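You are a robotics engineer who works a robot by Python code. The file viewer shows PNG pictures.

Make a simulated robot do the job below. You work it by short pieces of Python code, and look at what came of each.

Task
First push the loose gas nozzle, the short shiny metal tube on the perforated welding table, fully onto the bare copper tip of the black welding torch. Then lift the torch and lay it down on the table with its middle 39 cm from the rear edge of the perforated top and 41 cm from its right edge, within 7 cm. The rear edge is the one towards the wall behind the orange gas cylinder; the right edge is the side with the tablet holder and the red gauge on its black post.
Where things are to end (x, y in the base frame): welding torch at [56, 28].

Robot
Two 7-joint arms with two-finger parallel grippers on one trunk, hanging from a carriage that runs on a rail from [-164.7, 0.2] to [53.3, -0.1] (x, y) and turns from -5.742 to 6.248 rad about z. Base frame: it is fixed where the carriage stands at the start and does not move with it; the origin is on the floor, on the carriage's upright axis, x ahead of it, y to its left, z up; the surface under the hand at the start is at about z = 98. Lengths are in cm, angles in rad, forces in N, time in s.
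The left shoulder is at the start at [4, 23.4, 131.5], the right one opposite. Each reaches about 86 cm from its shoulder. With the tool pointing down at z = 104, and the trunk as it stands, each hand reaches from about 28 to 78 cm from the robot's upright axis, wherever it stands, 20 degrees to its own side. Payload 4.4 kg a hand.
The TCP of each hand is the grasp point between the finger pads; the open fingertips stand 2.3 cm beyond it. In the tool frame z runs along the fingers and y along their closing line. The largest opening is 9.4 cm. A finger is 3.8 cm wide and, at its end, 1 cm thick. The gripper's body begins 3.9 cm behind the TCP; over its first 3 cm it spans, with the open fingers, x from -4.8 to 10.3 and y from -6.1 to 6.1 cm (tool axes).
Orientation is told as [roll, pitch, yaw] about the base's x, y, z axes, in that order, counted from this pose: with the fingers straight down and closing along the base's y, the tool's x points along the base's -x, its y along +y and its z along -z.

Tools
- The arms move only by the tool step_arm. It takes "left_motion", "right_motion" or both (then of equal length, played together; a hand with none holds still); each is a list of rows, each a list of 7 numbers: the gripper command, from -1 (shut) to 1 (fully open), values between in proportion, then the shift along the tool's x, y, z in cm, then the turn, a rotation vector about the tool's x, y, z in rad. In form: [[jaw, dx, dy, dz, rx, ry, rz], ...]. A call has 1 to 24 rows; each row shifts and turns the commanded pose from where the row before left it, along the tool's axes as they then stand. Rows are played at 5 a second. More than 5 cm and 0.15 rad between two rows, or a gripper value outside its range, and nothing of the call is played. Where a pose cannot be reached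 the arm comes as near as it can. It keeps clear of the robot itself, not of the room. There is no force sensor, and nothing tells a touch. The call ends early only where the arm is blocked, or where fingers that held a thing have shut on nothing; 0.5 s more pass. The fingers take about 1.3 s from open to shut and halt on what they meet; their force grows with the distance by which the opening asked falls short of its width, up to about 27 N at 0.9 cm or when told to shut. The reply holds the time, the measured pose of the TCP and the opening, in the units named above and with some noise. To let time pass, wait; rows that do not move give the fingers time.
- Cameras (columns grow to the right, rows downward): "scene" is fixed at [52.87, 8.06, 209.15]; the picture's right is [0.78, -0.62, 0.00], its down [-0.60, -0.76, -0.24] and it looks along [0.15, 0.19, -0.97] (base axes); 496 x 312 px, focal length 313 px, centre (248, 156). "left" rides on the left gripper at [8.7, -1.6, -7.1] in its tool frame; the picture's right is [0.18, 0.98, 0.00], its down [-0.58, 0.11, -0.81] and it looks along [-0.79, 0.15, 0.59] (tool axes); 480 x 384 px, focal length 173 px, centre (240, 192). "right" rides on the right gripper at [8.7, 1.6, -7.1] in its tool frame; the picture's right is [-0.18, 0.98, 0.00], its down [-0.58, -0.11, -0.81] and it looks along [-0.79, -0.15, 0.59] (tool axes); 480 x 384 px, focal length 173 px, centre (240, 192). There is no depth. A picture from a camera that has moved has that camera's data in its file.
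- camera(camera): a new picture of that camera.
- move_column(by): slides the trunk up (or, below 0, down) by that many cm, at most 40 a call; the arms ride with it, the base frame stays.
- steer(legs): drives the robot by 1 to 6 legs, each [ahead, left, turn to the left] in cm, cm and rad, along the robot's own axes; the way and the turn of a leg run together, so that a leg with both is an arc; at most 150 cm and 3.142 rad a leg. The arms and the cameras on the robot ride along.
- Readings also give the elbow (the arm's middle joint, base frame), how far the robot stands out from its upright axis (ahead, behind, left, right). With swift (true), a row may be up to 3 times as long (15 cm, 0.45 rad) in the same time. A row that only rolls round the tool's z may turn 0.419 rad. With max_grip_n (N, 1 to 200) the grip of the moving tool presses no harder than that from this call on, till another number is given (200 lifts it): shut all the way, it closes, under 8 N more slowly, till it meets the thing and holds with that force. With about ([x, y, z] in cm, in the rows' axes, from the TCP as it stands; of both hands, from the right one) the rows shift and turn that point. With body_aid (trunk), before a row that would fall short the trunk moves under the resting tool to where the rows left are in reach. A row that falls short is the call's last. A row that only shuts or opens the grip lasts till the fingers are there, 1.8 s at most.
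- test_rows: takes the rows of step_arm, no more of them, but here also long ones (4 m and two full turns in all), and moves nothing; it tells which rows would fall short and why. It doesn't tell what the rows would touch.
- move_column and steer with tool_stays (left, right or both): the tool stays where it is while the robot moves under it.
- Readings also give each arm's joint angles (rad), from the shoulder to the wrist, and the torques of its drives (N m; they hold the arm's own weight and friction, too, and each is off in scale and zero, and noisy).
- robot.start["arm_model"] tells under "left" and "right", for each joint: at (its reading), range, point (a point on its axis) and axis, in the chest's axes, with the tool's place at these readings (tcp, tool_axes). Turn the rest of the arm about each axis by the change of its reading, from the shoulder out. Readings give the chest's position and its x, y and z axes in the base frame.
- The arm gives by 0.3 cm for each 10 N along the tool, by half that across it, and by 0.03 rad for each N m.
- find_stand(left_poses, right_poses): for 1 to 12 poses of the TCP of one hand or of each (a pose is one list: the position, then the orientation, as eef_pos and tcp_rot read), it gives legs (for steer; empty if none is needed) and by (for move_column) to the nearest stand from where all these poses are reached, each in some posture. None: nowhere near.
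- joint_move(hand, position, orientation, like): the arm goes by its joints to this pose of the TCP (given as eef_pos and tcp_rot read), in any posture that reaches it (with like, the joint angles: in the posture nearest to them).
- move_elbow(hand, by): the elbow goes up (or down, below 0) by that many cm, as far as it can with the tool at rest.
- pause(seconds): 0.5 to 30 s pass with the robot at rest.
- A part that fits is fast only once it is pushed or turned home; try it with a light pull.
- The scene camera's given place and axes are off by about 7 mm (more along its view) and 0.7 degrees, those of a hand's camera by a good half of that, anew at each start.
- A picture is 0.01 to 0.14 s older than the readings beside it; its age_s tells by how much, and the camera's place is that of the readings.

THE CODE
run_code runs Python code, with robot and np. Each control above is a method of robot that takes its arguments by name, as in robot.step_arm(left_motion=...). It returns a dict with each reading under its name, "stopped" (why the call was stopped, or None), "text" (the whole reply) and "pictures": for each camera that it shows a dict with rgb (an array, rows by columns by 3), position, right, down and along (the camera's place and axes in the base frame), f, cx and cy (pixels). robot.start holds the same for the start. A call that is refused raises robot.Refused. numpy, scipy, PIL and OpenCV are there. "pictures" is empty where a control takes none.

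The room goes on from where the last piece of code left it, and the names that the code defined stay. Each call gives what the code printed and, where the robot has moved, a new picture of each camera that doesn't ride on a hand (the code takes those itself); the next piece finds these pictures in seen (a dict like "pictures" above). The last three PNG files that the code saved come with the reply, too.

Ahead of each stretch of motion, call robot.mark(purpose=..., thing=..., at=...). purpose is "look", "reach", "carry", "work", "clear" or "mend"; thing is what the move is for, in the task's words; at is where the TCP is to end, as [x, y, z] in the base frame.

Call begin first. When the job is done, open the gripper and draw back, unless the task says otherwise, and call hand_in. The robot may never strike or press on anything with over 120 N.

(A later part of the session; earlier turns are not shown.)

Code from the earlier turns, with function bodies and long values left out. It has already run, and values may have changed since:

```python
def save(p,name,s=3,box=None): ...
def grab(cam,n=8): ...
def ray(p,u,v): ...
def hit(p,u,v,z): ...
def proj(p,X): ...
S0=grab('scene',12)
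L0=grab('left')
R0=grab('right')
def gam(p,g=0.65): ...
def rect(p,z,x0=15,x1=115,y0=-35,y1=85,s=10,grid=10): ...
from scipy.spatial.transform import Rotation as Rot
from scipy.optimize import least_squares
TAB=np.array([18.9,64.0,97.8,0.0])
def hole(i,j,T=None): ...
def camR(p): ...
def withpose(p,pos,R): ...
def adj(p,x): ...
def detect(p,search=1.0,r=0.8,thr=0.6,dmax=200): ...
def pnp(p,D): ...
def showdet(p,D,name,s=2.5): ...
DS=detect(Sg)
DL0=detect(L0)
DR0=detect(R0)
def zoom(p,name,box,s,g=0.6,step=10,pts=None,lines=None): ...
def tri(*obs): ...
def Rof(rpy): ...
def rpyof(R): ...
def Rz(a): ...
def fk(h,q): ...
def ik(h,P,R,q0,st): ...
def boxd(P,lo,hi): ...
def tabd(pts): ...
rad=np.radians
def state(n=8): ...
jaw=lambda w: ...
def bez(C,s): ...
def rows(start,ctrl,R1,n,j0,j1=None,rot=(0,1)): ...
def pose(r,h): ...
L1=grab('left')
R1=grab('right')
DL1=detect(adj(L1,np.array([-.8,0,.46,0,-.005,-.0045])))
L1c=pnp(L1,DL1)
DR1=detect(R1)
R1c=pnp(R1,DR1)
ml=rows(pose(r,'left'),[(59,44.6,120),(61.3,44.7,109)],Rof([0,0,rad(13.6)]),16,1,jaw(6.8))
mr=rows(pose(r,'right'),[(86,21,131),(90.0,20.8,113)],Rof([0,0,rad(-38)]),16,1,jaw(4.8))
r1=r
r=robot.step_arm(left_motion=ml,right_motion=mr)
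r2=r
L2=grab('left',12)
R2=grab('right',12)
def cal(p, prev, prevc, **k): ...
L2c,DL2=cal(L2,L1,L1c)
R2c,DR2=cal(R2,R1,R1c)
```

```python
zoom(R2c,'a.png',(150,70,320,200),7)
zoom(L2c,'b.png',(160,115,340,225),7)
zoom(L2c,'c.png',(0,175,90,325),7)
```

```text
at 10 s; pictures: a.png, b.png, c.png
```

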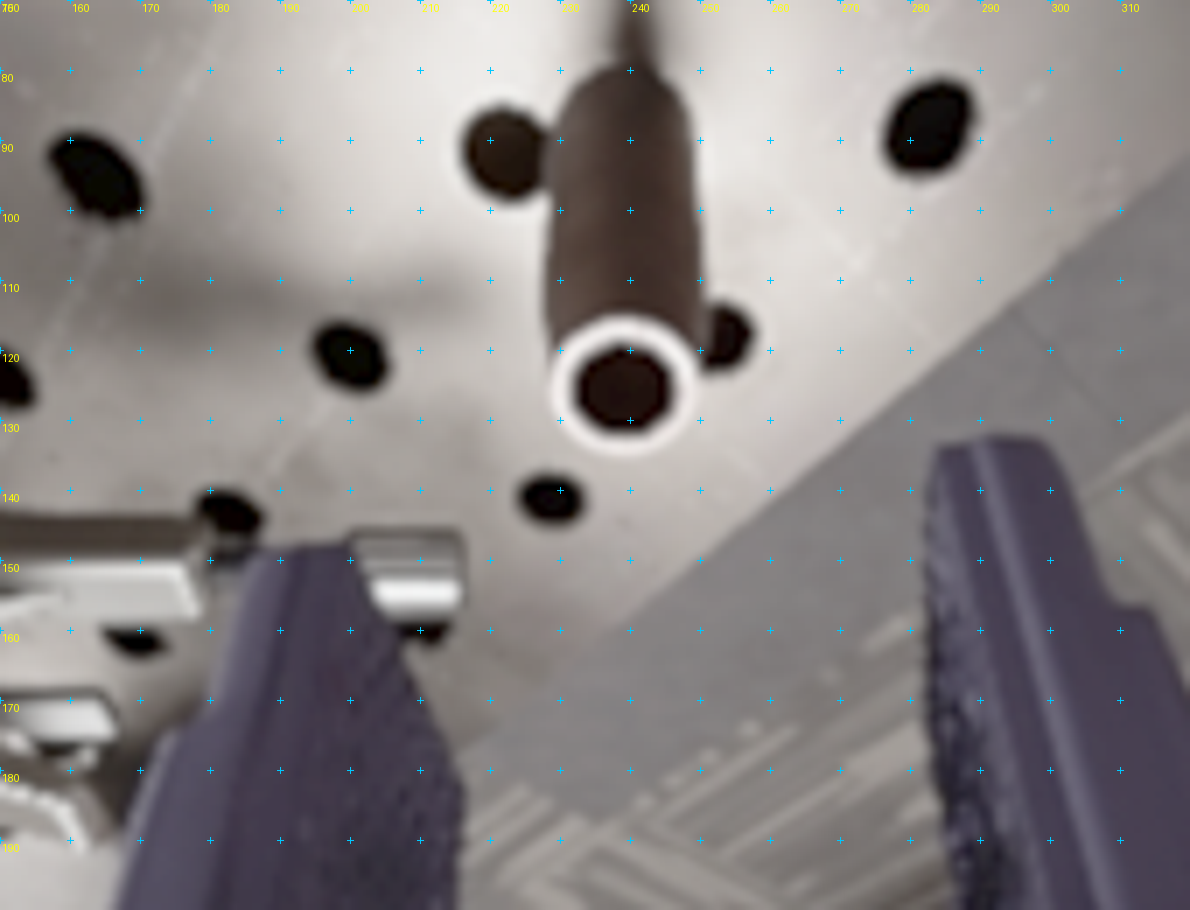

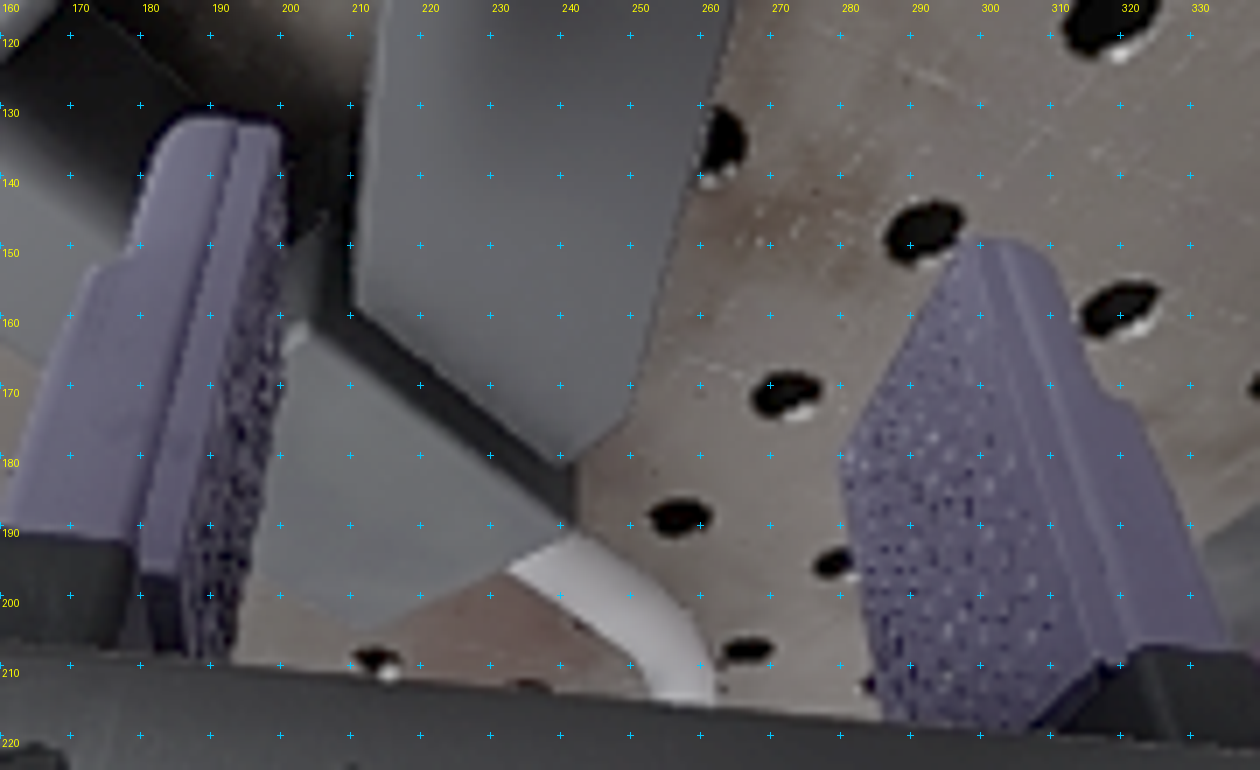

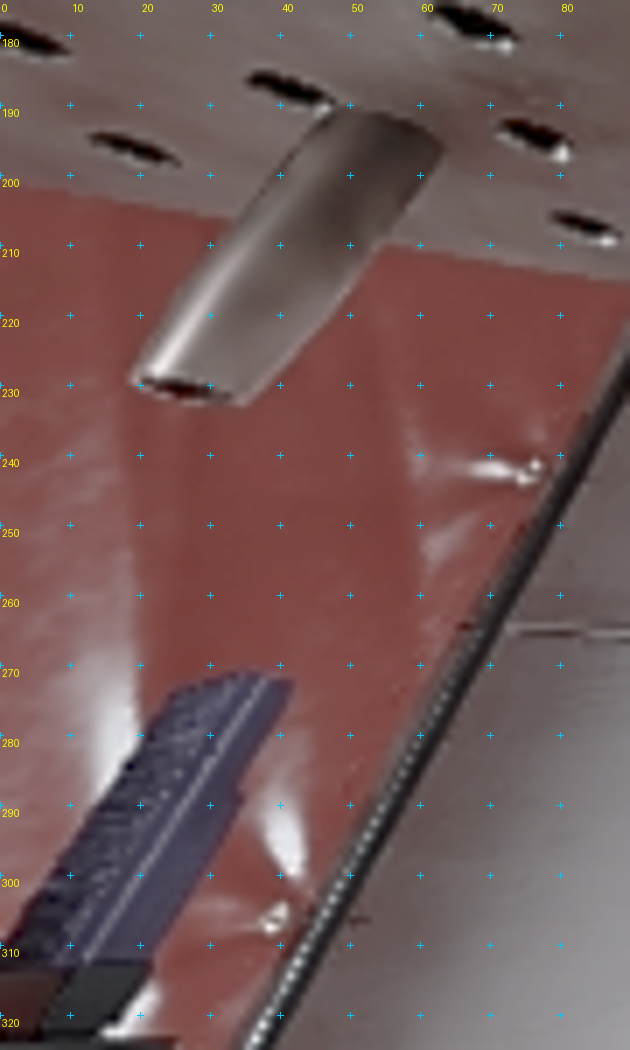

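```python
def cR(p): return Rot.from_matrix(camR(p)).as_matrix()
# nominal mounts
NOM={}
for h,ps in (('left',[(L0,robot.start),(L1,r1),(L2,r2)]),('right',[(R0,robot.start),(R1,r1),(R2,r2)])):
    ts=[pose(rr,h)[1].T@(p['position']-pose(rr,h)[0]) for p,rr in ps]; Rs=Rot.from_matrix([pose(rr,h)[1].T@cR(p) for p,rr in ps])
    print(h,np.array(ts)); NOM[h]=Rs.mean().as_matrix()
al=(NOM['left'][:,2]+NOM['right'][:,2]*[1,-1,1])/2; al/=np.linalg.norm(al); print(al.tolist())
for h,sg in (('left',1),('right',-1)):
    a=al*[1,sg,1]; ri=np.cross(a,[0,0,1]); ri/=np.linalg.norm(ri); NOM[h]=(np.array([8.7,-1.6*sg,-7.1]),np.stack([ri,np.cross(a,ri),a],1))
def toolof(p,h):
    t,Rm=NOM[h]; R=cR(p)@Rm.T; return p['position']-R@t,R
def camof(h,P,R,m,p):
    t,Rm=NOM[h]; return withpose(p,P+R@(t+m[:3]),R@Rot.from_rotvec(m[3:]).as_matrix()@Rm)
VIEWS=[('left',L1,DL1),('right',R1,DR1),('left',L2,DL2),('right',R2,DR2)]
GF={'left':np.array([(409,566),(524,575),(771,592),(862,598),(335,630),(918,661),(375,517),(880,561)])/2.5,
    'right':np.array([(323,662),(438,657),(764,639),(921,630),(250,748),(1040,728),(305,608),(957,561)])/2.5}
FT=[('left',1,-3.425,199.7,133),('left',1,3.425,297,149),('right',1,-2.465,200.3,147.3),('right',1,2.465,283.5,133.7),('left',-1,3.425,279.8,179),('right',-1,-2.465,216,180.5)]
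def bundle():
    def f(x):
        T=x[:4];M={'left':x[4:10],'right':x[10:16]};g=x[16:25];res=[]
        for k,(h,p,D) in enumerate(VIEWS):
            e=x[25+6*k:31+6*k];P,R=toolof(p,h); c=camof(h,P+e[:3],Rot.from_rotvec(e[3:]).as_matrix()@R,M[h],p)
            res+=[(proj(c,hole(D[:,0],D[:,1],T))-D[:,2:]).ravel()/0.3,e[:3]/0.08,e[3:]/0.002]
        G=np.array([(g[0],-g[2],g[1]),(g[0],-g[3],g[1]),(g[0],g[3],g[1]),(g[0],g[2],g[1]),(g[4],-g[5],g[6]),(g[4],g[5],g[6]),(g[4],-g[5],g[7]),(g[4],g[5],g[7])])
        for h in M:
            c=camof(h,np.zeros(3),np.eye(3),M[h],L0); res+=[((proj(c,G)-GF[h])/np.array([.5]*4+[1.2]*4)[:,None]).ravel(),M[h][:3]/0.5,M[h][3:]/0.007]
        for h,sx,y,u,v in FT: res.append((proj(camof(h,np.zeros(3),np.eye(3),M[h],L0),[sx*g[8],y,2.3])-[u,v])/0.8)
        res.append([(g[8]-1.85)/0.1])
        return np.concatenate(res)
    x0=np.r_[TAB,np.zeros(12),2,-4.5,3.6,2,2,4.5,-5.5,-3.9,1.85,np.zeros(6*len(VIEWS))]
    s=least_squares(f,x0,loss='soft_l1',x_scale='jac'); x=s.x
    print('table',x[:3],np.degrees(x[3]).round(2),'L',x[4:7],np.degrees(x[7:10]),'R',x[10:13],np.degrees(x[13:16]),'g',x[16:25]); print(s.fun[-13:])
    for k in range(len(VIEWS)): print(x[25+6*k:28+6*k],np.degrees(x[28+6*k:31+6*k]))
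    return x[:4],{'left':x[4:10],'right':x[10:16]}
TAB,MNT=bundle()
Sc=pnp(S0,DS);Lc=pnp(L0,DL0);Rc=pnp(R0,DR0);L2c=pnp(L2,DL2);R2c=pnp(camof('right',*toolof(R2,'right'),MNT['right'],R2),DR2)
print('top',tri((R2c,239.2,125.2),(L2c,26.5,230.6),(Sc,312.3,138.5)))
print('base',tri((R2c,239.2,90),(L2c,55.3,193.8),(Sc,308.6,143.8)))
print('screw end',tri((R2c,216,152),(Sc,324,150.5),(Rc,310.5,158)))
print('handle end',tri((R2c,163,190),(Sc,325.7,160.5),(Rc,303,164)))
print('root',tri((L2c,210.5,158.5),(Lc,219.8,186.5),(Sc,218.6,132.5)))
print(toolof(L2,'left')[0],toolof(R2,'right')[0])
rect(L2c,102.0,50,76,30,54,36,2).save('a.png')
```

```text
left [[ 8.68 -1.63 -7.23]
 [ 8.76 -1.4  -6.99]
 [ 8.66 -1.71 -7.06]]
right [[ 8.85  1.76 -6.98]
 [ 8.61  1.8  -7.1 ]
 [ 8.79  1.86 -7.13]]
[-0.7929104173349613, 0.14872136022554033, 0.5909103376099986]
table [19.28 63.55 97.72] -0.22 L [ 0.26 -0.44 -0.37] [-0.04 -0.12  0.35] R [-0.63 -0.47  0.93] [-0.2  -0.27 -0.06] g [ 2.54 -4.69  3.8   2.09  2.44  4.54 -5.66 -3.86  1.69]
[-0.2   0.97  0.18 -0.64  0.59 -0.75 -0.9   0.13  0.21 -0.2   1.01  1.02
 -1.57]
[ 0.03  0.01 -0.04] [ 0.02 -0.04 -0.04]
[-0.03 -0.14  0.  ] [ 0.05 -0.01 -0.07]
[-0.06  0.01  0.09] [-0.04  0.02  0.02]
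[ 0.05  0.08 -0.03] [ 0.01 -0.    0.04]
192 holes; shift [-0.32 -0.21  0.15] rot deg [ 0.62 -0.24 -0.22] med err 0.14
91 holes; shift [-0.38 -0.3   0.17] rot deg [ 0.04 -0.3  -0.48] med err 0.16
67 holes; shift [ 0.54 -0.41 -1.12] rot deg [ 0.08 -0.59 -0.05] med err 0.19
36 holes; shift [-0.2  -0.47  0.48] rot deg [ 0.   -0.04 -0.34] med err 0.14
18 holes; shift [ 0.08  0.09 -0.04] rot deg [-0.03  0.06  0.03] med err 0.14
top (array([ 90.52,  19.99, 105.  ]), [[-0.2, 0.3], [0.3, -0.0], [-0.0, -0.0]])
base (array([90.6 , 20.02, 97.79]), [[0.6, -0.2], [0.3, 0.4], [-0.0, 0.4]])
screw end (array([ 91.55,  14.48, 103.06]), [[-0.6, -0.0], [-0.2, -0.4], [-0.5, 0.0]])
handle end (array([ 87.8 ,  11.04, 108.53]), [[-1.5, -1.5], [0.5, -0.2], [0.1, 0.2]])
root (array([ 66.72,  43.18, 101.84]), [[0.4, -0.5], [0.1, 0.3], [0.1, 0.1]])
[ 61.36  44.79 108.92] [ 90.04  20.98 113.13]
at 10 s; pictures: a.png
```

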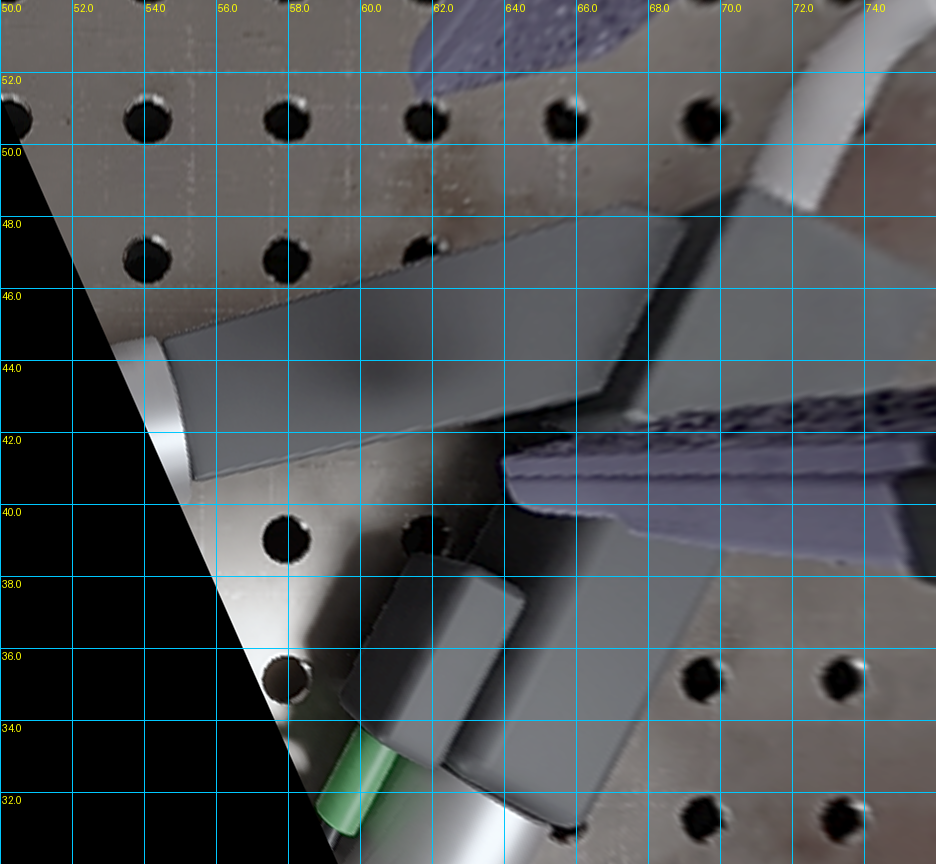

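```python
def truetool(c,h):
    t,Rm=NOM[h];m=MNT[h]; R=cR(c)@(Rot.from_rotvec(m[3:]).as_matrix()@Rm).T; return c['position']-R@(t+m[:3]),R
PL=truetool(L2c,'left');PR=truetool(R2c,'right'); print(PL[0],np.degrees(rpyof(PL[1])),PR[0],np.degrees(rpyof(PR[1])))
NOZ=np.array([90.55,20.0,97.72])
ml=rows((PL[0],Rof([0,0,rad(13.6)])),[(62.0,44.45,105),(62.0,44.45,100.6)],Rof([0,0,rad(14.5)]),9,jaw(6.8),jaw(6.2))
mr=rows((PR[0],Rof([0,0,rad(-38)])),[(90.55,20.0,109),(90.55,20.0,106),(90.55,20.0,101.8)],Rof([0,0,rad(-38)]),9,jaw(4.8),jaw(4.0))
robot.mark(purpose='reach',thing='gas nozzle and welding torch',at=[90.55,20.0,101.8])
r=robot.step_arm(left_motion=ml,right_motion=mr); print(r['text']); r3=r
def look(h,n=12,**k):
    p=grab(h,n); g=camof(h,*toolof(p,h),MNT[h],p); D=detect(g,search=0.6,**k)
    return p,(pnp(g,D) if len(D)>=6 else g),D
L3,L3c,DL3=look('left');R3,R3c,DR3=look('right')
showdet(L3,DL3,'a.png');showdet(R3,DR3,'b.png')
```

```text
[ 61.31  44.81 109.02] [ 0.16  0.31 13.5 ] [ 90.11  21.07 113.09] [ -0.1    0.16 -37.92]
time_s: 12.7
left_eef_pos: [61.91, 44.44, 100.53]
left_tcp_rot: [-0.005, 0.001, 0.253]
left_gripper_width: 6.18
left_joint angles: [1.295, 0.175, -1.531, 1.127, 1.332, -1.445, 0.433]
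left_joint torques: [26.52, -1.12, 6.23, 2.8, 0.04, -0.1, -0.02]
left_elbow: [29.64, 47.12, 121.65]
right_eef_pos: [90.44, 19.88, 101.91]
right_tcp_rot: [0.0, 0.004, -0.663]
right_gripper_width: 4.02
right_joint angles: [1.335, 0.716, -1.545, 1.131, -1.676, 1.379, -1.272]
right_joint torques: [24.97, 4.33, 6.44, 2.44, -0.01, 0.08, 0.02]
right_elbow: [76.07, -8.83, 124.55]
left joints allow a turn about the tool's z of: [3.316, -2.618]
right joints allow a turn about the tool's z of: [4.189, -1.745]
trunk travel left (down, up): [-45.2, 31.8]
robot x, y, heading: [20.52, 0.18, 0.784]
stands out: [69.0, 9.4, 34.0, 52.3]
chest position: [20.33, -0.03, 131.51]
chest axes: [[0.7096, 0.7046, 0.0001], [-0.7046, 0.7096, 0.0], [-0.0001, -0.0001, 1.0]]
15 holes; shift [-0.02  0.03  0.  ] rot deg [-0.14  0.1  -0.15] med err 0.29
12 holes; shift [0.16 0.07 0.06] rot deg [ 0.25  0.11 -0.11] med err 0.25
at 13 s; pictures: scene, a.png, b.png
```

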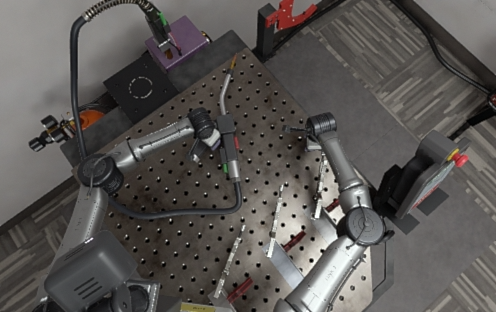

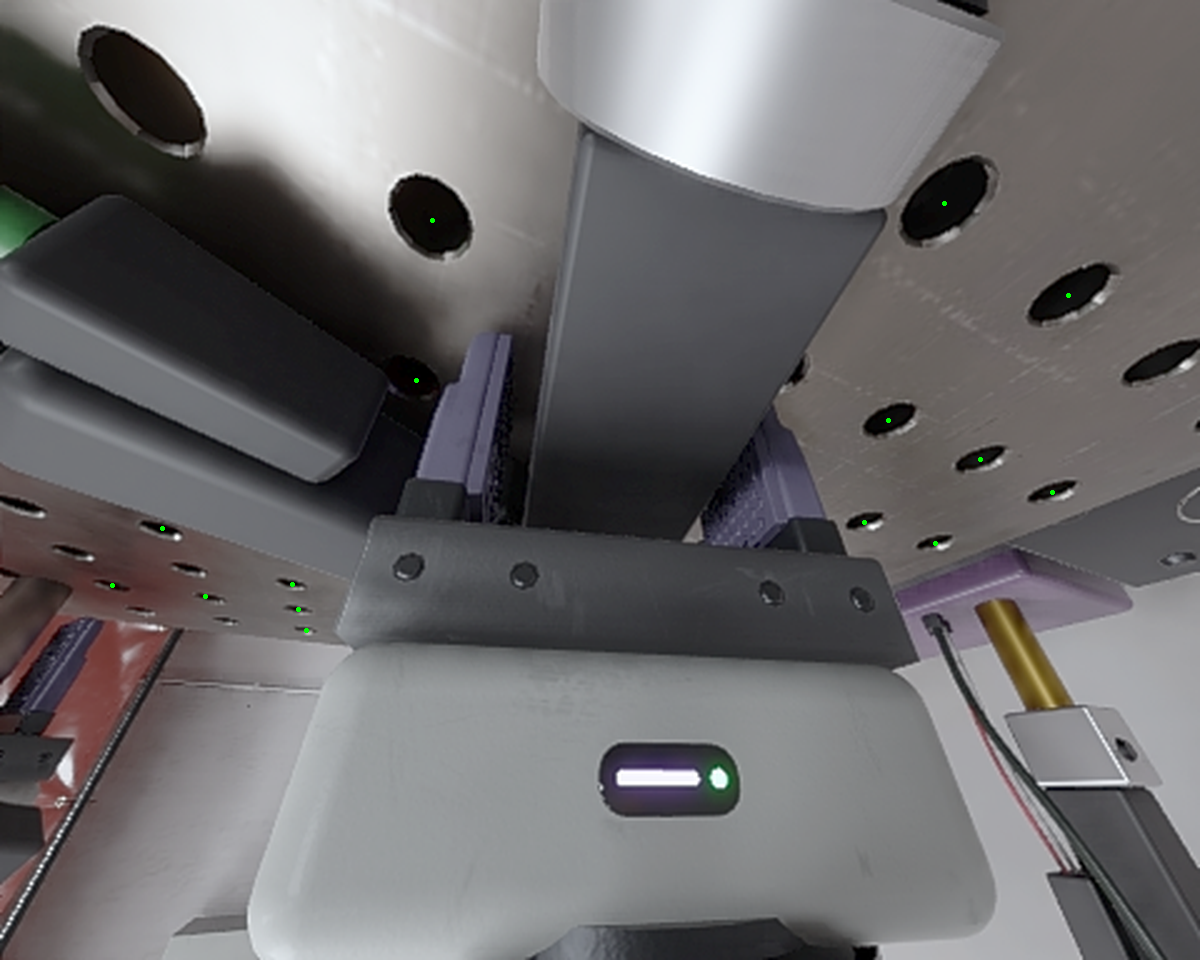

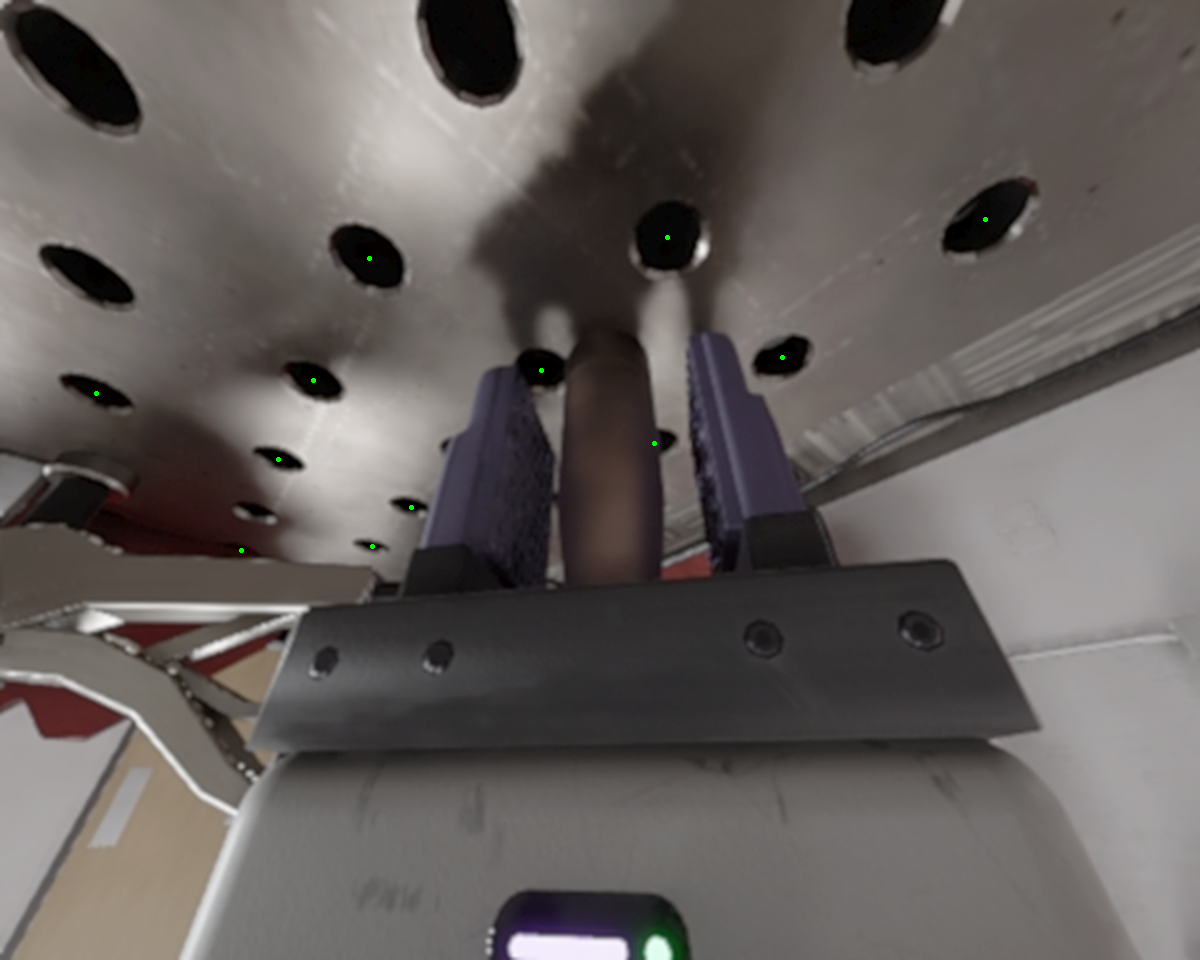

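```python
robot.mark(purpose='reach',thing='gas nozzle and welding torch',at=[90.55,20.0,101.8])
r=robot.step_arm(left_motion=[[-1,0,0,0,0,0,0]],right_motion=[[-1,0,0,0,0,0,0]]); print(r['text']); r4=r
L4,L4c,DL4=look('left');R4,R4c,DR4=look('right')
def circ(c,n,rr,k=40):
    n=np.array(n,float);n/=np.linalg.norm(n);a=np.cross(n,[0.3,0.9,0.1]);a/=np.linalg.norm(a);b=np.cross(n,a);t=np.linspace(0,2*np.pi,k)[:,None]
    return np.array(c)+rr*(a*np.cos(t)+b*np.sin(t))
def scene(n=12):
    p=grab('scene',n); return withpose(p,Sc['position'],camR(Sc))
S4=scene()
zoom(R4c,'a.png',(180,110,310,245),7,lines=[circ(NOZ+[0,0,h],[0,0,1],1.1) for h in (0,2,4.6)])
showdet(L4,DL4,'b.png',2)
zoom(S4,'c.png',(180,45,260,190),7)
```

```text
time_s: 14.1
left_eef_pos: [61.89, 44.48, 100.52]
left_tcp_rot: [-0.005, 0.001, 0.255]
left_gripper_width: 4.84
left_joint angles: [1.295, 0.176, -1.531, 1.127, 1.332, -1.445, 0.433]
left_joint torques: [27.29, -1.51, 6.43, 2.74, 0.01, -0.03, 0.01]
left_elbow: [29.64, 47.12, 121.65]
right_eef_pos: [90.44, 19.88, 101.9]
right_tcp_rot: [0.0, 0.004, -0.663]
right_gripper_width: 2.34
right_joint angles: [1.335, 0.716, -1.543, 1.131, -1.676, 1.379, -1.272]
right_joint torques: [25.09, 4.12, 6.52, 2.37, 0.08, 0.16, 0.01]
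right_elbow: [76.07, -8.83, 124.55]
left joints allow a turn about the tool's z of: [3.316, -2.618]
right joints allow a turn about the tool's z of: [4.189, -1.745]
trunk travel left (down, up): [-45.2, 31.8]
robot x, y, heading: [20.52, 0.18, 0.784]
stands out: [69.0, 9.4, 34.1, 52.3]
chest position: [20.32, -0.03, 131.51]
chest axes: [[0.7096, 0.7046, 0.0], [-0.7046, 0.7096, 0.0], [0.0, 0.0, 1.0]]
19 holes; shift [-0.01  0.02  0.01] rot deg [-0.12  0.11 -0.1 ] med err 0.24
11 holes; shift [0.16 0.1  0.05] rot deg [ 0.15  0.05 -0.14] med err 0.37
at 14 s; pictures: scene, a.png, b.png, c.png
```

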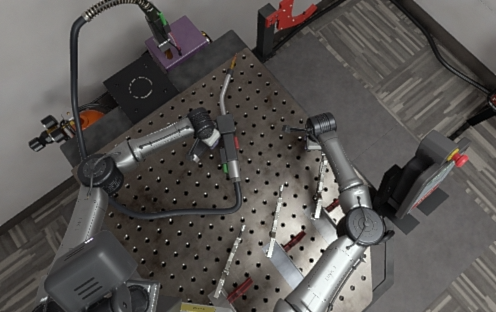

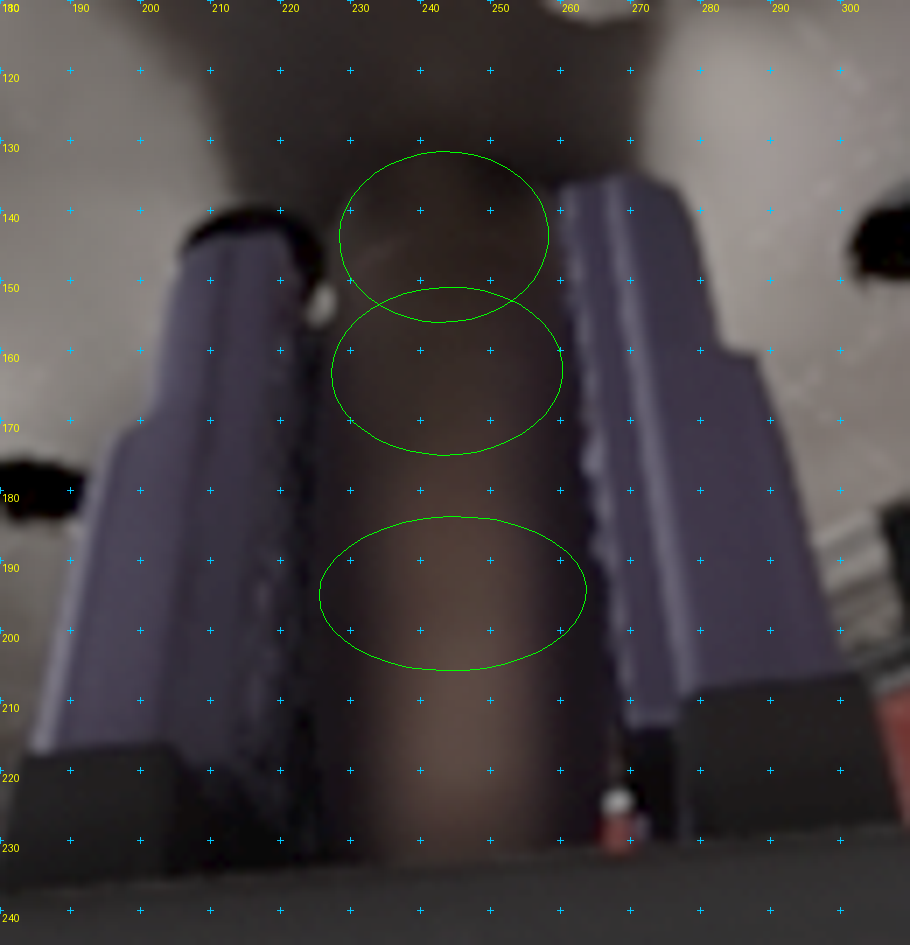

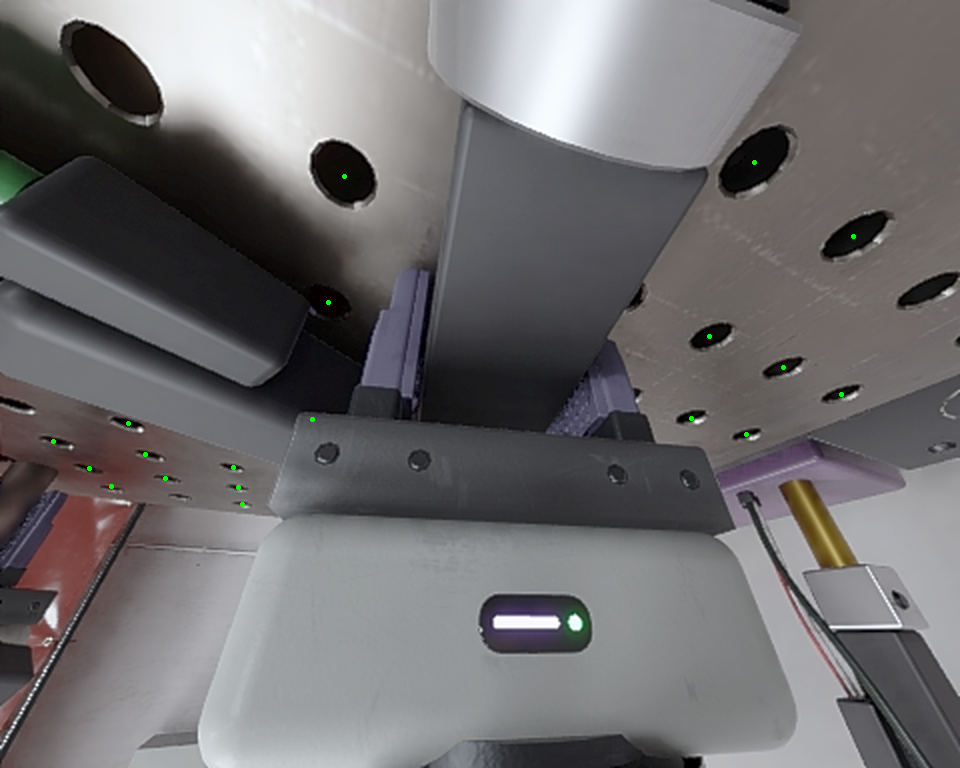

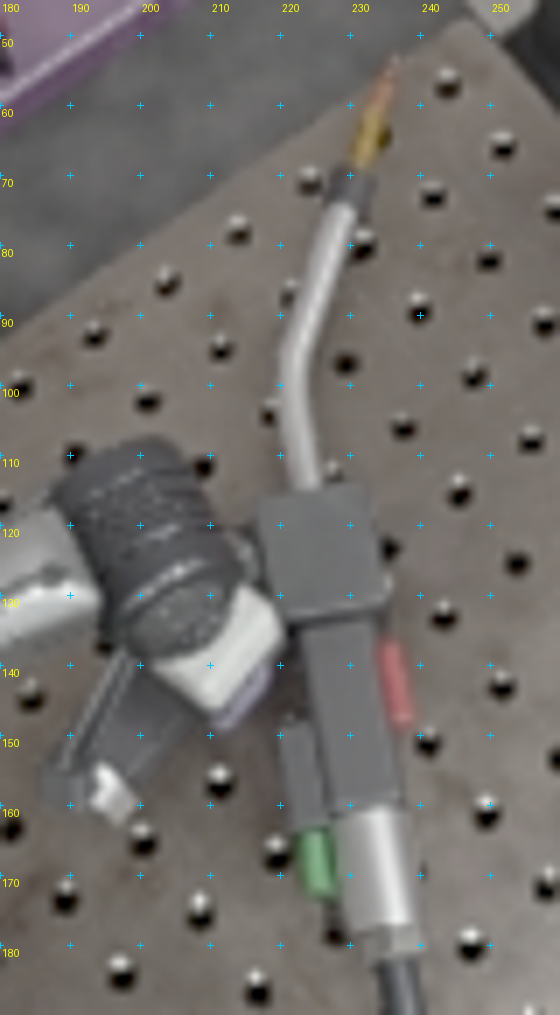

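```python
PL=truetool(L4c,'left');PR=truetool(R4c,'right'); print(PL[0],PR[0])
TORCH={n:PL[1].T@(hit(S4,u,v,100.25)-PL[0]) for n,(u,v) in dict(tip=(236.3,54),brass0=(233.8,61),brass1=(231.3,68.8),seat1=(229.0,74.3),bend=(222,96),neck0=(224,115),mid=(225.5,125.5),rear=(236.5,181),flange=(191.3,158.2)).items()}
print(TORCH); PLgrip=PL
NZ0=PR[1].T@(NOZ-PR[0]); NZA=PR[1].T@np.array([0,0,-1.]); print(NZ0,NZA.tolist())
ml=rows(PL,[PL[0]+[0,0,3],PL[0]+[-0.7,-0.2,5]],PL[1],9,-1)
mr=rows(PR,[PR[0]+[0,0,8],PR[0]+[-0.5,0.3,13]],PR[1],9,-1)
robot.mark(purpose='carry',thing='gas nozzle and welding torch',at=[79,24,124])
r=robot.step_arm(left_motion=ml,right_motion=mr); print(r['text']); r5=r
L5,L5c,DL5=look('left');R5,R5c,DR5=look('right');S5=scene()
PL=truetool(L5c,'left');PR=truetool(R5c,'right'); print(PL[0],np.degrees(rpyof(PL[1])),PR[0])
zoom(R5c,'a.png',(180,110,310,245),7,lines=[circ(PR[0]+PR[1]@(NZ0-NZA*h),PR[1]@NZA,1.2) for h in (0,4.6)])
showdet(L5,DL5,'b.png',2)
zoom(S5,'c.png',(170,35,270,200),6,pts=[PL[0]+PL[1]@v for v in TORCH.values()])
```

```text
[ 61.98  44.38 100.58] [ 90.56  20.1  101.84]
{'tip': array([-34.37,  12.75,   0.15]), 'brass0': array([-31.33,  11.66,   0.17]), 'brass1': array([-28.06,  10.36,   0.19]), 'seat1': array([-25.65,   9.63,   0.2 ]), 'bend': array([-16.86,   6.17,   0.24]), 'neck0': array([-11.25,   0.82,   0.29]), 'mid': array([-8.31, -2.18,  0.31]), 'rear': array([  5.73, -18.05,   0.44]), 'flange': array([8.9 , 0.01, 0.36])}
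[-0.08 -0.09  4.12] [-0.006553689974742742, -0.0009107827909482013, 0.9999781095716161]
time_s: 17.1
left_eef_pos: [61.23, 44.17, 105.43]
left_tcp_rot: [0.016, -0.001, 0.251]
left_gripper_width: 4.83
left_joint angles: [1.354, 0.213, -1.496, 1.229, 1.349, -1.531, 0.48]
left_joint torques: [37.09, -2.18, 12.4, 3.84, 0.88, 0.46, 0.32]
left_elbow: [28.79, 48.74, 123.57]
right_eef_pos: [90.03, 20.11, 114.8]
right_tcp_rot: [-0.002, 0.004, -0.663]
right_gripper_width: 2.34
right_joint angles: [1.518, 0.754, -1.489, 1.223, -1.62, 1.6, -1.227]
right_joint torques: [25.55, 2.11, 7.23, 2.13, 0.05, 0.12, 0.01]
right_elbow: [76.93, -9.84, 130.18]
left joints allow a turn about the tool's z of: [3.491, -2.618]
right joints allow a turn about the tool's z of: [4.189, -1.745]
trunk travel left (down, up): [-45.2, 31.8]
robot x, y, heading: [20.52, 0.18, 0.784]
stands out: [68.9, 9.4, 35.5, 53.8]
chest position: [20.22, -0.04, 131.53]
chest axes: [[0.7096, 0.7046, -0.0011], [-0.7046, 0.7096, 0.0001], [0.0009, 0.0007, 1.0]]
17 holes; shift [0.04 0.02 0.14] rot deg [ 0.05  0.23 -0.11] med err 0.22
24 holes; shift [ 0.22  0.09 -0.08] rot deg [-0.15 -0.04 -0.15] med err 0.22
[ 61.31  44.19 105.5 ] [ 0.64  0.15 14.17] [ 90.11  20.36 114.71]
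at 17 s; pictures: scene, a.png, b.png, c.png
```

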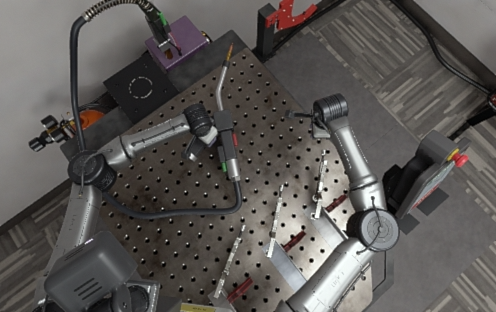

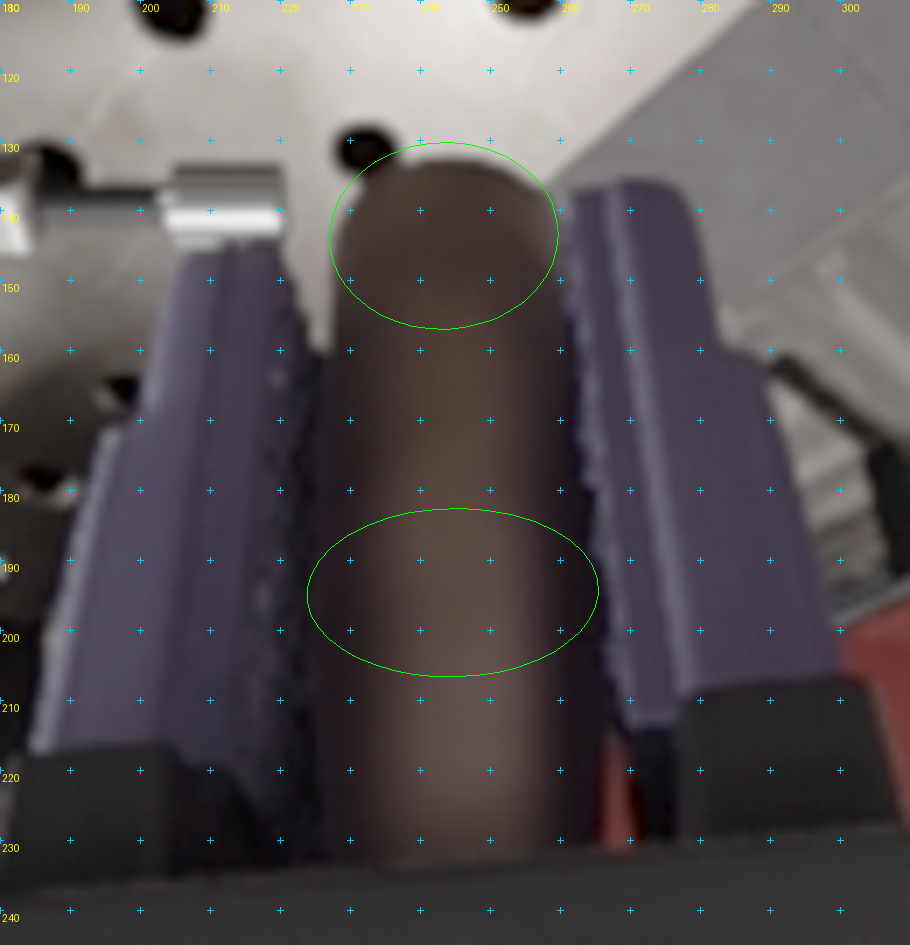

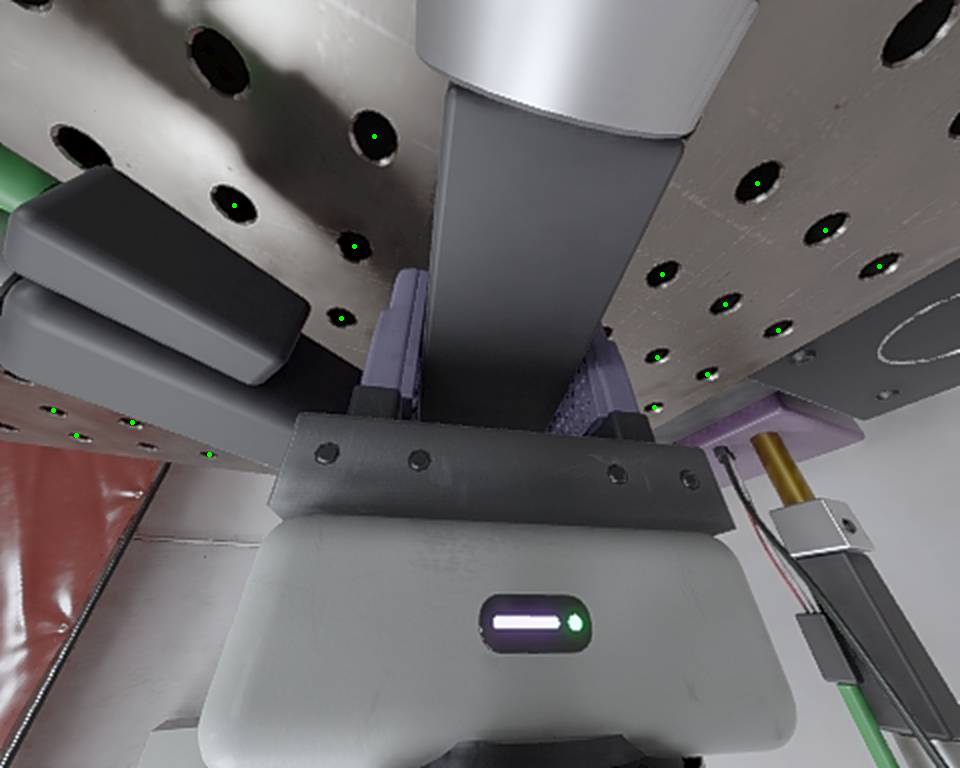

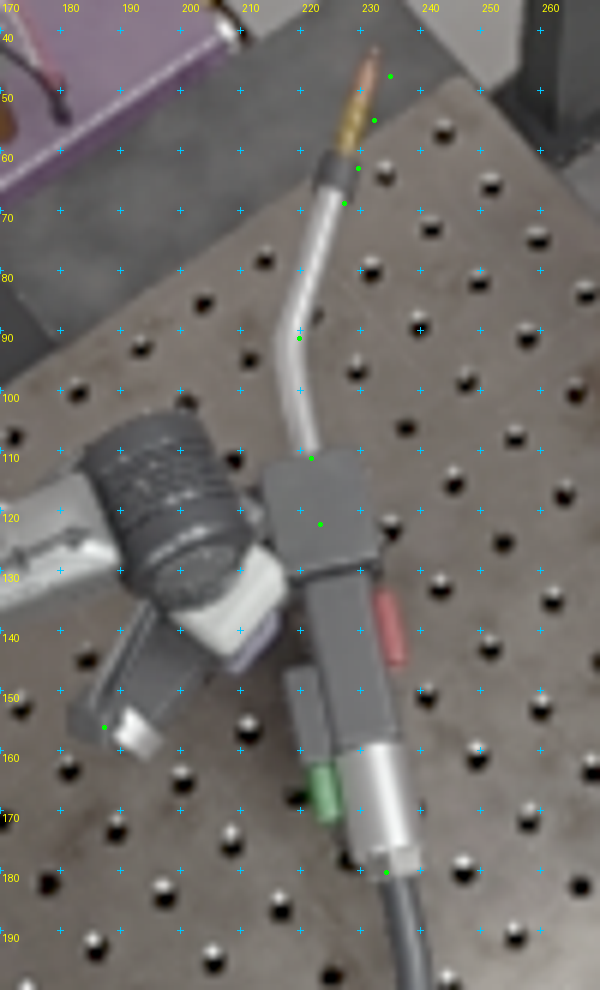

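```python
def toolcam(h): return camof(h,np.zeros(3),np.eye(3),MNT[h],L0)
CLt=toolcam('left');CRt=toolcam('right')
# torch features, triangulated while it lay still (L2, L3), in the left tool frame at the grip
fe={'bA':((559,40),(584,135)),'bB':((713,80),(883,212)),'s1':((283,108),(110,197)),'s2':((436,245),(388,371)),'s3':((397,310),(319,481))}
TF={}
for k,(a,b) in fe.items():
    X,e=tri((L2c,a[0]/2.5,a[1]/2.5),(L3c,b[0]/2.5,b[1]/2.5)); print(k,X,e); TF[k]=PLgrip[1].T@(X-PLgrip[0])
def ingrip(PL,lobs,sobs,S):
    def f(x):
        T=lambda v:Rot.from_rotvec(x[3:]).apply(v)+x[:3]
        return np.concatenate([(proj(CLt,T(TF[k]))-np.array(uv))/1.5 for k,uv in lobs.items()]+[(proj(S,PL[0]+PL[1]@T(TORCH[k]))-uv)/0.5 for k,uv in sobs.items()]+[x[:3]/0.5])
    s=least_squares(f,np.zeros(6)); print('shift',s.x[:3],'turn',np.degrees(s.x[3:]),'res',np.abs(s.fun).max().round(1)); return s.x
G=ingrip(PL,dict(bA=(226.5,44),bB=(341.5,70),s1=(53.5,83.5),s2=(154,150),s3=(127.5,192)),dict(tip=(232.3,44.3),brass1=(227.3,60.5),seat1=(225.2,66.8),rear=(235.6,180.5)),S5)
def tor(PL,G,k): return PL[0]+PL[1]@(Rot.from_rotvec(G[3:]).apply(TORCH[k])+G[:3])
WL=(np.array([43,35.5,107.5]),Rof([0,rad(-26),rad(-43)]))
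for k in TORCH: print(k,tor(PL,G,k),tor(WL,G,k))
d=tor(WL,G,'tip')-tor(WL,G,'bend'); d/=np.linalg.norm(d); print(d)
def Rfor(d):
    z=-d; x=np.array([0,0,1.])-z*z[2]; x/=np.linalg.norm(x); return np.stack([x,np.cross(z,x),z],1)
WR=(tor(WL,G,'tip')+11*d,Rfor(d)); print(WR[0],np.degrees(rpyof(WR[1])))
ml=rows(PL,[(54,39,108),WL[0]],WL[1],24,-1)
mr=rows(PR,[(88,20.5,127),WR[0]],WR[1],24,-1)
def play(st,m):
    P,R=st;o=[]
    for w in m: P=P+R@np.array(w[1:4]);R=R@Rot.from_rotvec(w[4:]).as_matrix();o.append((P,R))
    return o
q=np.array(r['right_joint angles']);ST=(20.25,0.782,131.5)
for a,b in list(zip(play(PL,ml),play(PR,mr)))[2::3]:
    q,e,pts=ik('right',b[0],b[1],q,ST); print('tip in right tool',b[1].T@(tor(a,G,'tip')-b[0]),'rear',tor(a,G,'rear'),q,tabd(pts).round(1))
print(robot.test_rows(left_motion=ml,right_motion=mr)['text'])
```

```text
bA [ 55.38  40.69 101.97] [[-0.3, 0.1], [0.6, -0.2]]
bB [ 54.5   44.49 101.99] [[-0.2, 0.3], [0.5, -0.5]]
s1 [60.66 33.31 99.18] [[-0.3, -0.4], [0.7, 0.7]]
s2 [63.38 38.1  98.64] [[-0.2, -0.1], [0.3, 0.1]]
s3 [ 64.58  37.48 101.81] [[-0.6, -0.3], [1.0, 0.3]]
shift [-0.   -0.05  0.19] turn [-0.08 -3.6  -1.54] res 1.3
tip [ 90.91  65.68 107.38] [ 74.02  25.18 124.02]
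brass0 [ 88.29  63.81 107.16] [ 71.32  26.1  122.52]
brass1 [ 85.49  61.69 106.93] [ 68.33  27.01 120.9 ]
seat1 [ 83.38  60.34 106.77] [ 66.27  27.83 119.71]
bend [ 75.87  54.64 106.15] [ 58.25  30.27 115.37]
neck0 [ 71.93  47.98 105.71] [ 51.04  29.47 112.62]
mid [ 69.92  44.3  105.47] [ 47.14  28.91 111.18]
rear [ 60.72  25.24 104.3 ] [ 27.46  25.04 104.32]
flange [ 52.78  41.77 104.41] [ 37.35  40.39 102.62]
[ 0.84 -0.27  0.46]
[ 83.31  22.19 129.1 ] [  0.    62.46 -17.87]
tip in right tool [23.82 35.05  9.16] rear [ 58.5   24.62 104.76] [ 1.53  0.75 -1.46  1.2  -1.55  1.63 -1.27] 7.8
tip in right tool [17.88 32.49 11.29] rear [ 54.59  23.77 105.38] [ 1.54  0.75 -1.4   1.16 -1.45  1.68 -1.33] 7.2
tip in right tool [11.01 28.14 12.29] rear [ 49.5   23.09 105.89] [ 1.54  0.74 -1.34  1.09 -1.31  1.75 -1.4 ] 6.8
tip in right tool [ 5.06 22.08 11.86] rear [ 43.83  22.87 106.08] [ 1.54  0.73 -1.27  1.02 -1.17  1.82 -1.45] 6.3
tip in right tool [ 1.31 15.08 10.81] rear [ 38.23  23.16 105.87] [ 1.53  0.7  -1.21  0.96 -1.03  1.88 -1.47] 6.0
tip in right tool [-0.16  8.33 10.23] rear [ 33.3   23.81 105.35] [ 1.5   0.68 -1.16  0.93 -0.91  1.92 -1.48] 6.0
tip in right tool [-0.26  3.01 10.47] rear [ 29.57  24.54 104.75] [ 1.47  0.67 -1.12  0.91 -0.81  1.94 -1.47] 6.2
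tip in right tool [-0. -0. 11.] rear [ 27.46  25.04 104.32] [ 1.45  0.66 -1.09  0.91 -0.75  1.95 -1.47] 6.3
every row is in reach
at 17 s; pictures: scene
```

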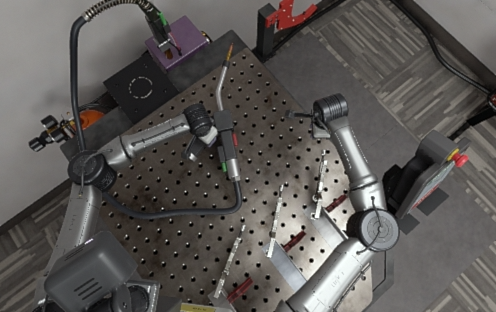

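```python
WL=(np.array([40.5,38,107.0]),Rof([0,rad(-23),rad(-44)]))
d=tor(WL,G,'tip')-tor(WL,G,'bend'); d/=np.linalg.norm(d)
WR=(tor(WL,G,'tip')+10.5*d,Rfor(d)); print(WR[0],np.degrees(rpyof(WR[1])))
ml=rows(PL,[(53,40.5,107.5),WL[0]],WL[1],26,-1)
mr=rows(PR,[(85,22.5,124),WR[0]],WR[1],26,-1)
q=np.array(r['right_joint angles'])
for a,b in list(zip(play(PL,ml),play(PR,mr)))[1::4]:
    q,e,pts=ik('right',b[0],b[1],q,ST); print(b[1].T@(tor(a,G,'tip')-b[0]),q,tabd(pts).round(1))
robot.mark(purpose='carry',thing='gas nozzle and welding torch',at=WR[0].tolist())
r=robot.step_arm(left_motion=ml[:15],right_motion=mr[:15]); print(r['text']); r6=r
L6,L6c,DL6=look('left');R6,R6c,DR6=look('right');S6=scene()
PL=truetool(L6c,'left');PR=truetool(R6c,'right'); print(PL[0],np.degrees(rpyof(PL[1])),PR[0])
showdet(R6,DR6,'a.png',2)
showdet(L6,DL6,'b.png',2)
zoom(S6,'c.png',(60,60,370,260),4,step=20,pts=[tor(PL,G,k) for k in TORCH])
```

```text
[ 80.92  23.39 126.35] [ -0.    65.18 -19.49]
[25.38 35.65  8.24] [ 1.52  0.75 -1.47  1.21 -1.59  1.61 -1.24] 8.0
[18.41 33.06 10.6 ] [ 1.52  0.75 -1.41  1.19 -1.46  1.65 -1.29] 7.7
[ 9.84 27.79 11.39] [ 1.51  0.75 -1.33  1.15 -1.29  1.7  -1.35] 7.3
[ 3.17 20.01 10.25] [ 1.48  0.73 -1.25  1.1  -1.11  1.75 -1.39] 7.1
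[ 0.14 11.33  9.13] [ 1.44  0.71 -1.17  1.06 -0.94  1.79 -1.42] 6.9
[-0.28  4.06  9.49] [ 1.4   0.7  -1.11  1.04 -0.8   1.82 -1.43] 7.0
[-0.  -0.  10.5] [ 1.37  0.69 -1.08  1.04 -0.72  1.82 -1.43] 7.1
time_s: 20.6
left_eef_pos: [49.79, 40.08, 107.16]
left_tcp_rot: [-0.072, -0.245, -0.3]
left_gripper_width: 4.94
left_joint angles: [1.278, 0.592, -1.442, 1.866, 1.358, -1.353, 0.161]
left_joint torques: [30.38, 1.67, 12.53, 4.43, -0.3, 0.91, -1.9]
left_elbow: [15.81, 54.92, 122.27]
right_eef_pos: [84.06, 22.2, 123.6]
right_tcp_rot: [-0.055, 0.681, -0.499]
right_gripper_width: 2.34
right_joint angles: [1.489, 0.737, -1.253, 1.105, -1.051, 1.751, -1.401]
right_joint torques: [24.79, 3.42, 7.04, 3.38, 0.92, -0.04, 0.02]
right_elbow: [77.13, -8.97, 129.94]
left joints allow a turn about the tool's z of: [3.142, -2.967]
right joints allow a turn about the tool's z of: [4.887, -1.571]
trunk travel left (down, up): [-45.2, 31.8]
robot x, y, heading: [20.52, 0.18, 0.784]
stands out: [70.6, 9.4, 48.5, 53.9]
chest position: [20.25, -0.08, 131.52]
chest axes: [[0.7096, 0.7046, -0.0012], [-0.7046, 0.7096, -0.0004], [0.0006, 0.0011, 1.0]]
12 holes; shift [-0.2   0.15 -0.25] rot deg [ 0.04 -0.16  0.05] med err 0.06
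93 holes; shift [ 0.31 -0.03  0.01] rot deg [-0.05  0.   -0.16] med err 0.18
[ 49.69  40.24 106.97] [ -4.05 -14.26 -17.15] [ 84.35  22.39 123.59]
at 21 s; pictures: scene, a.png, b.png, c.png
```

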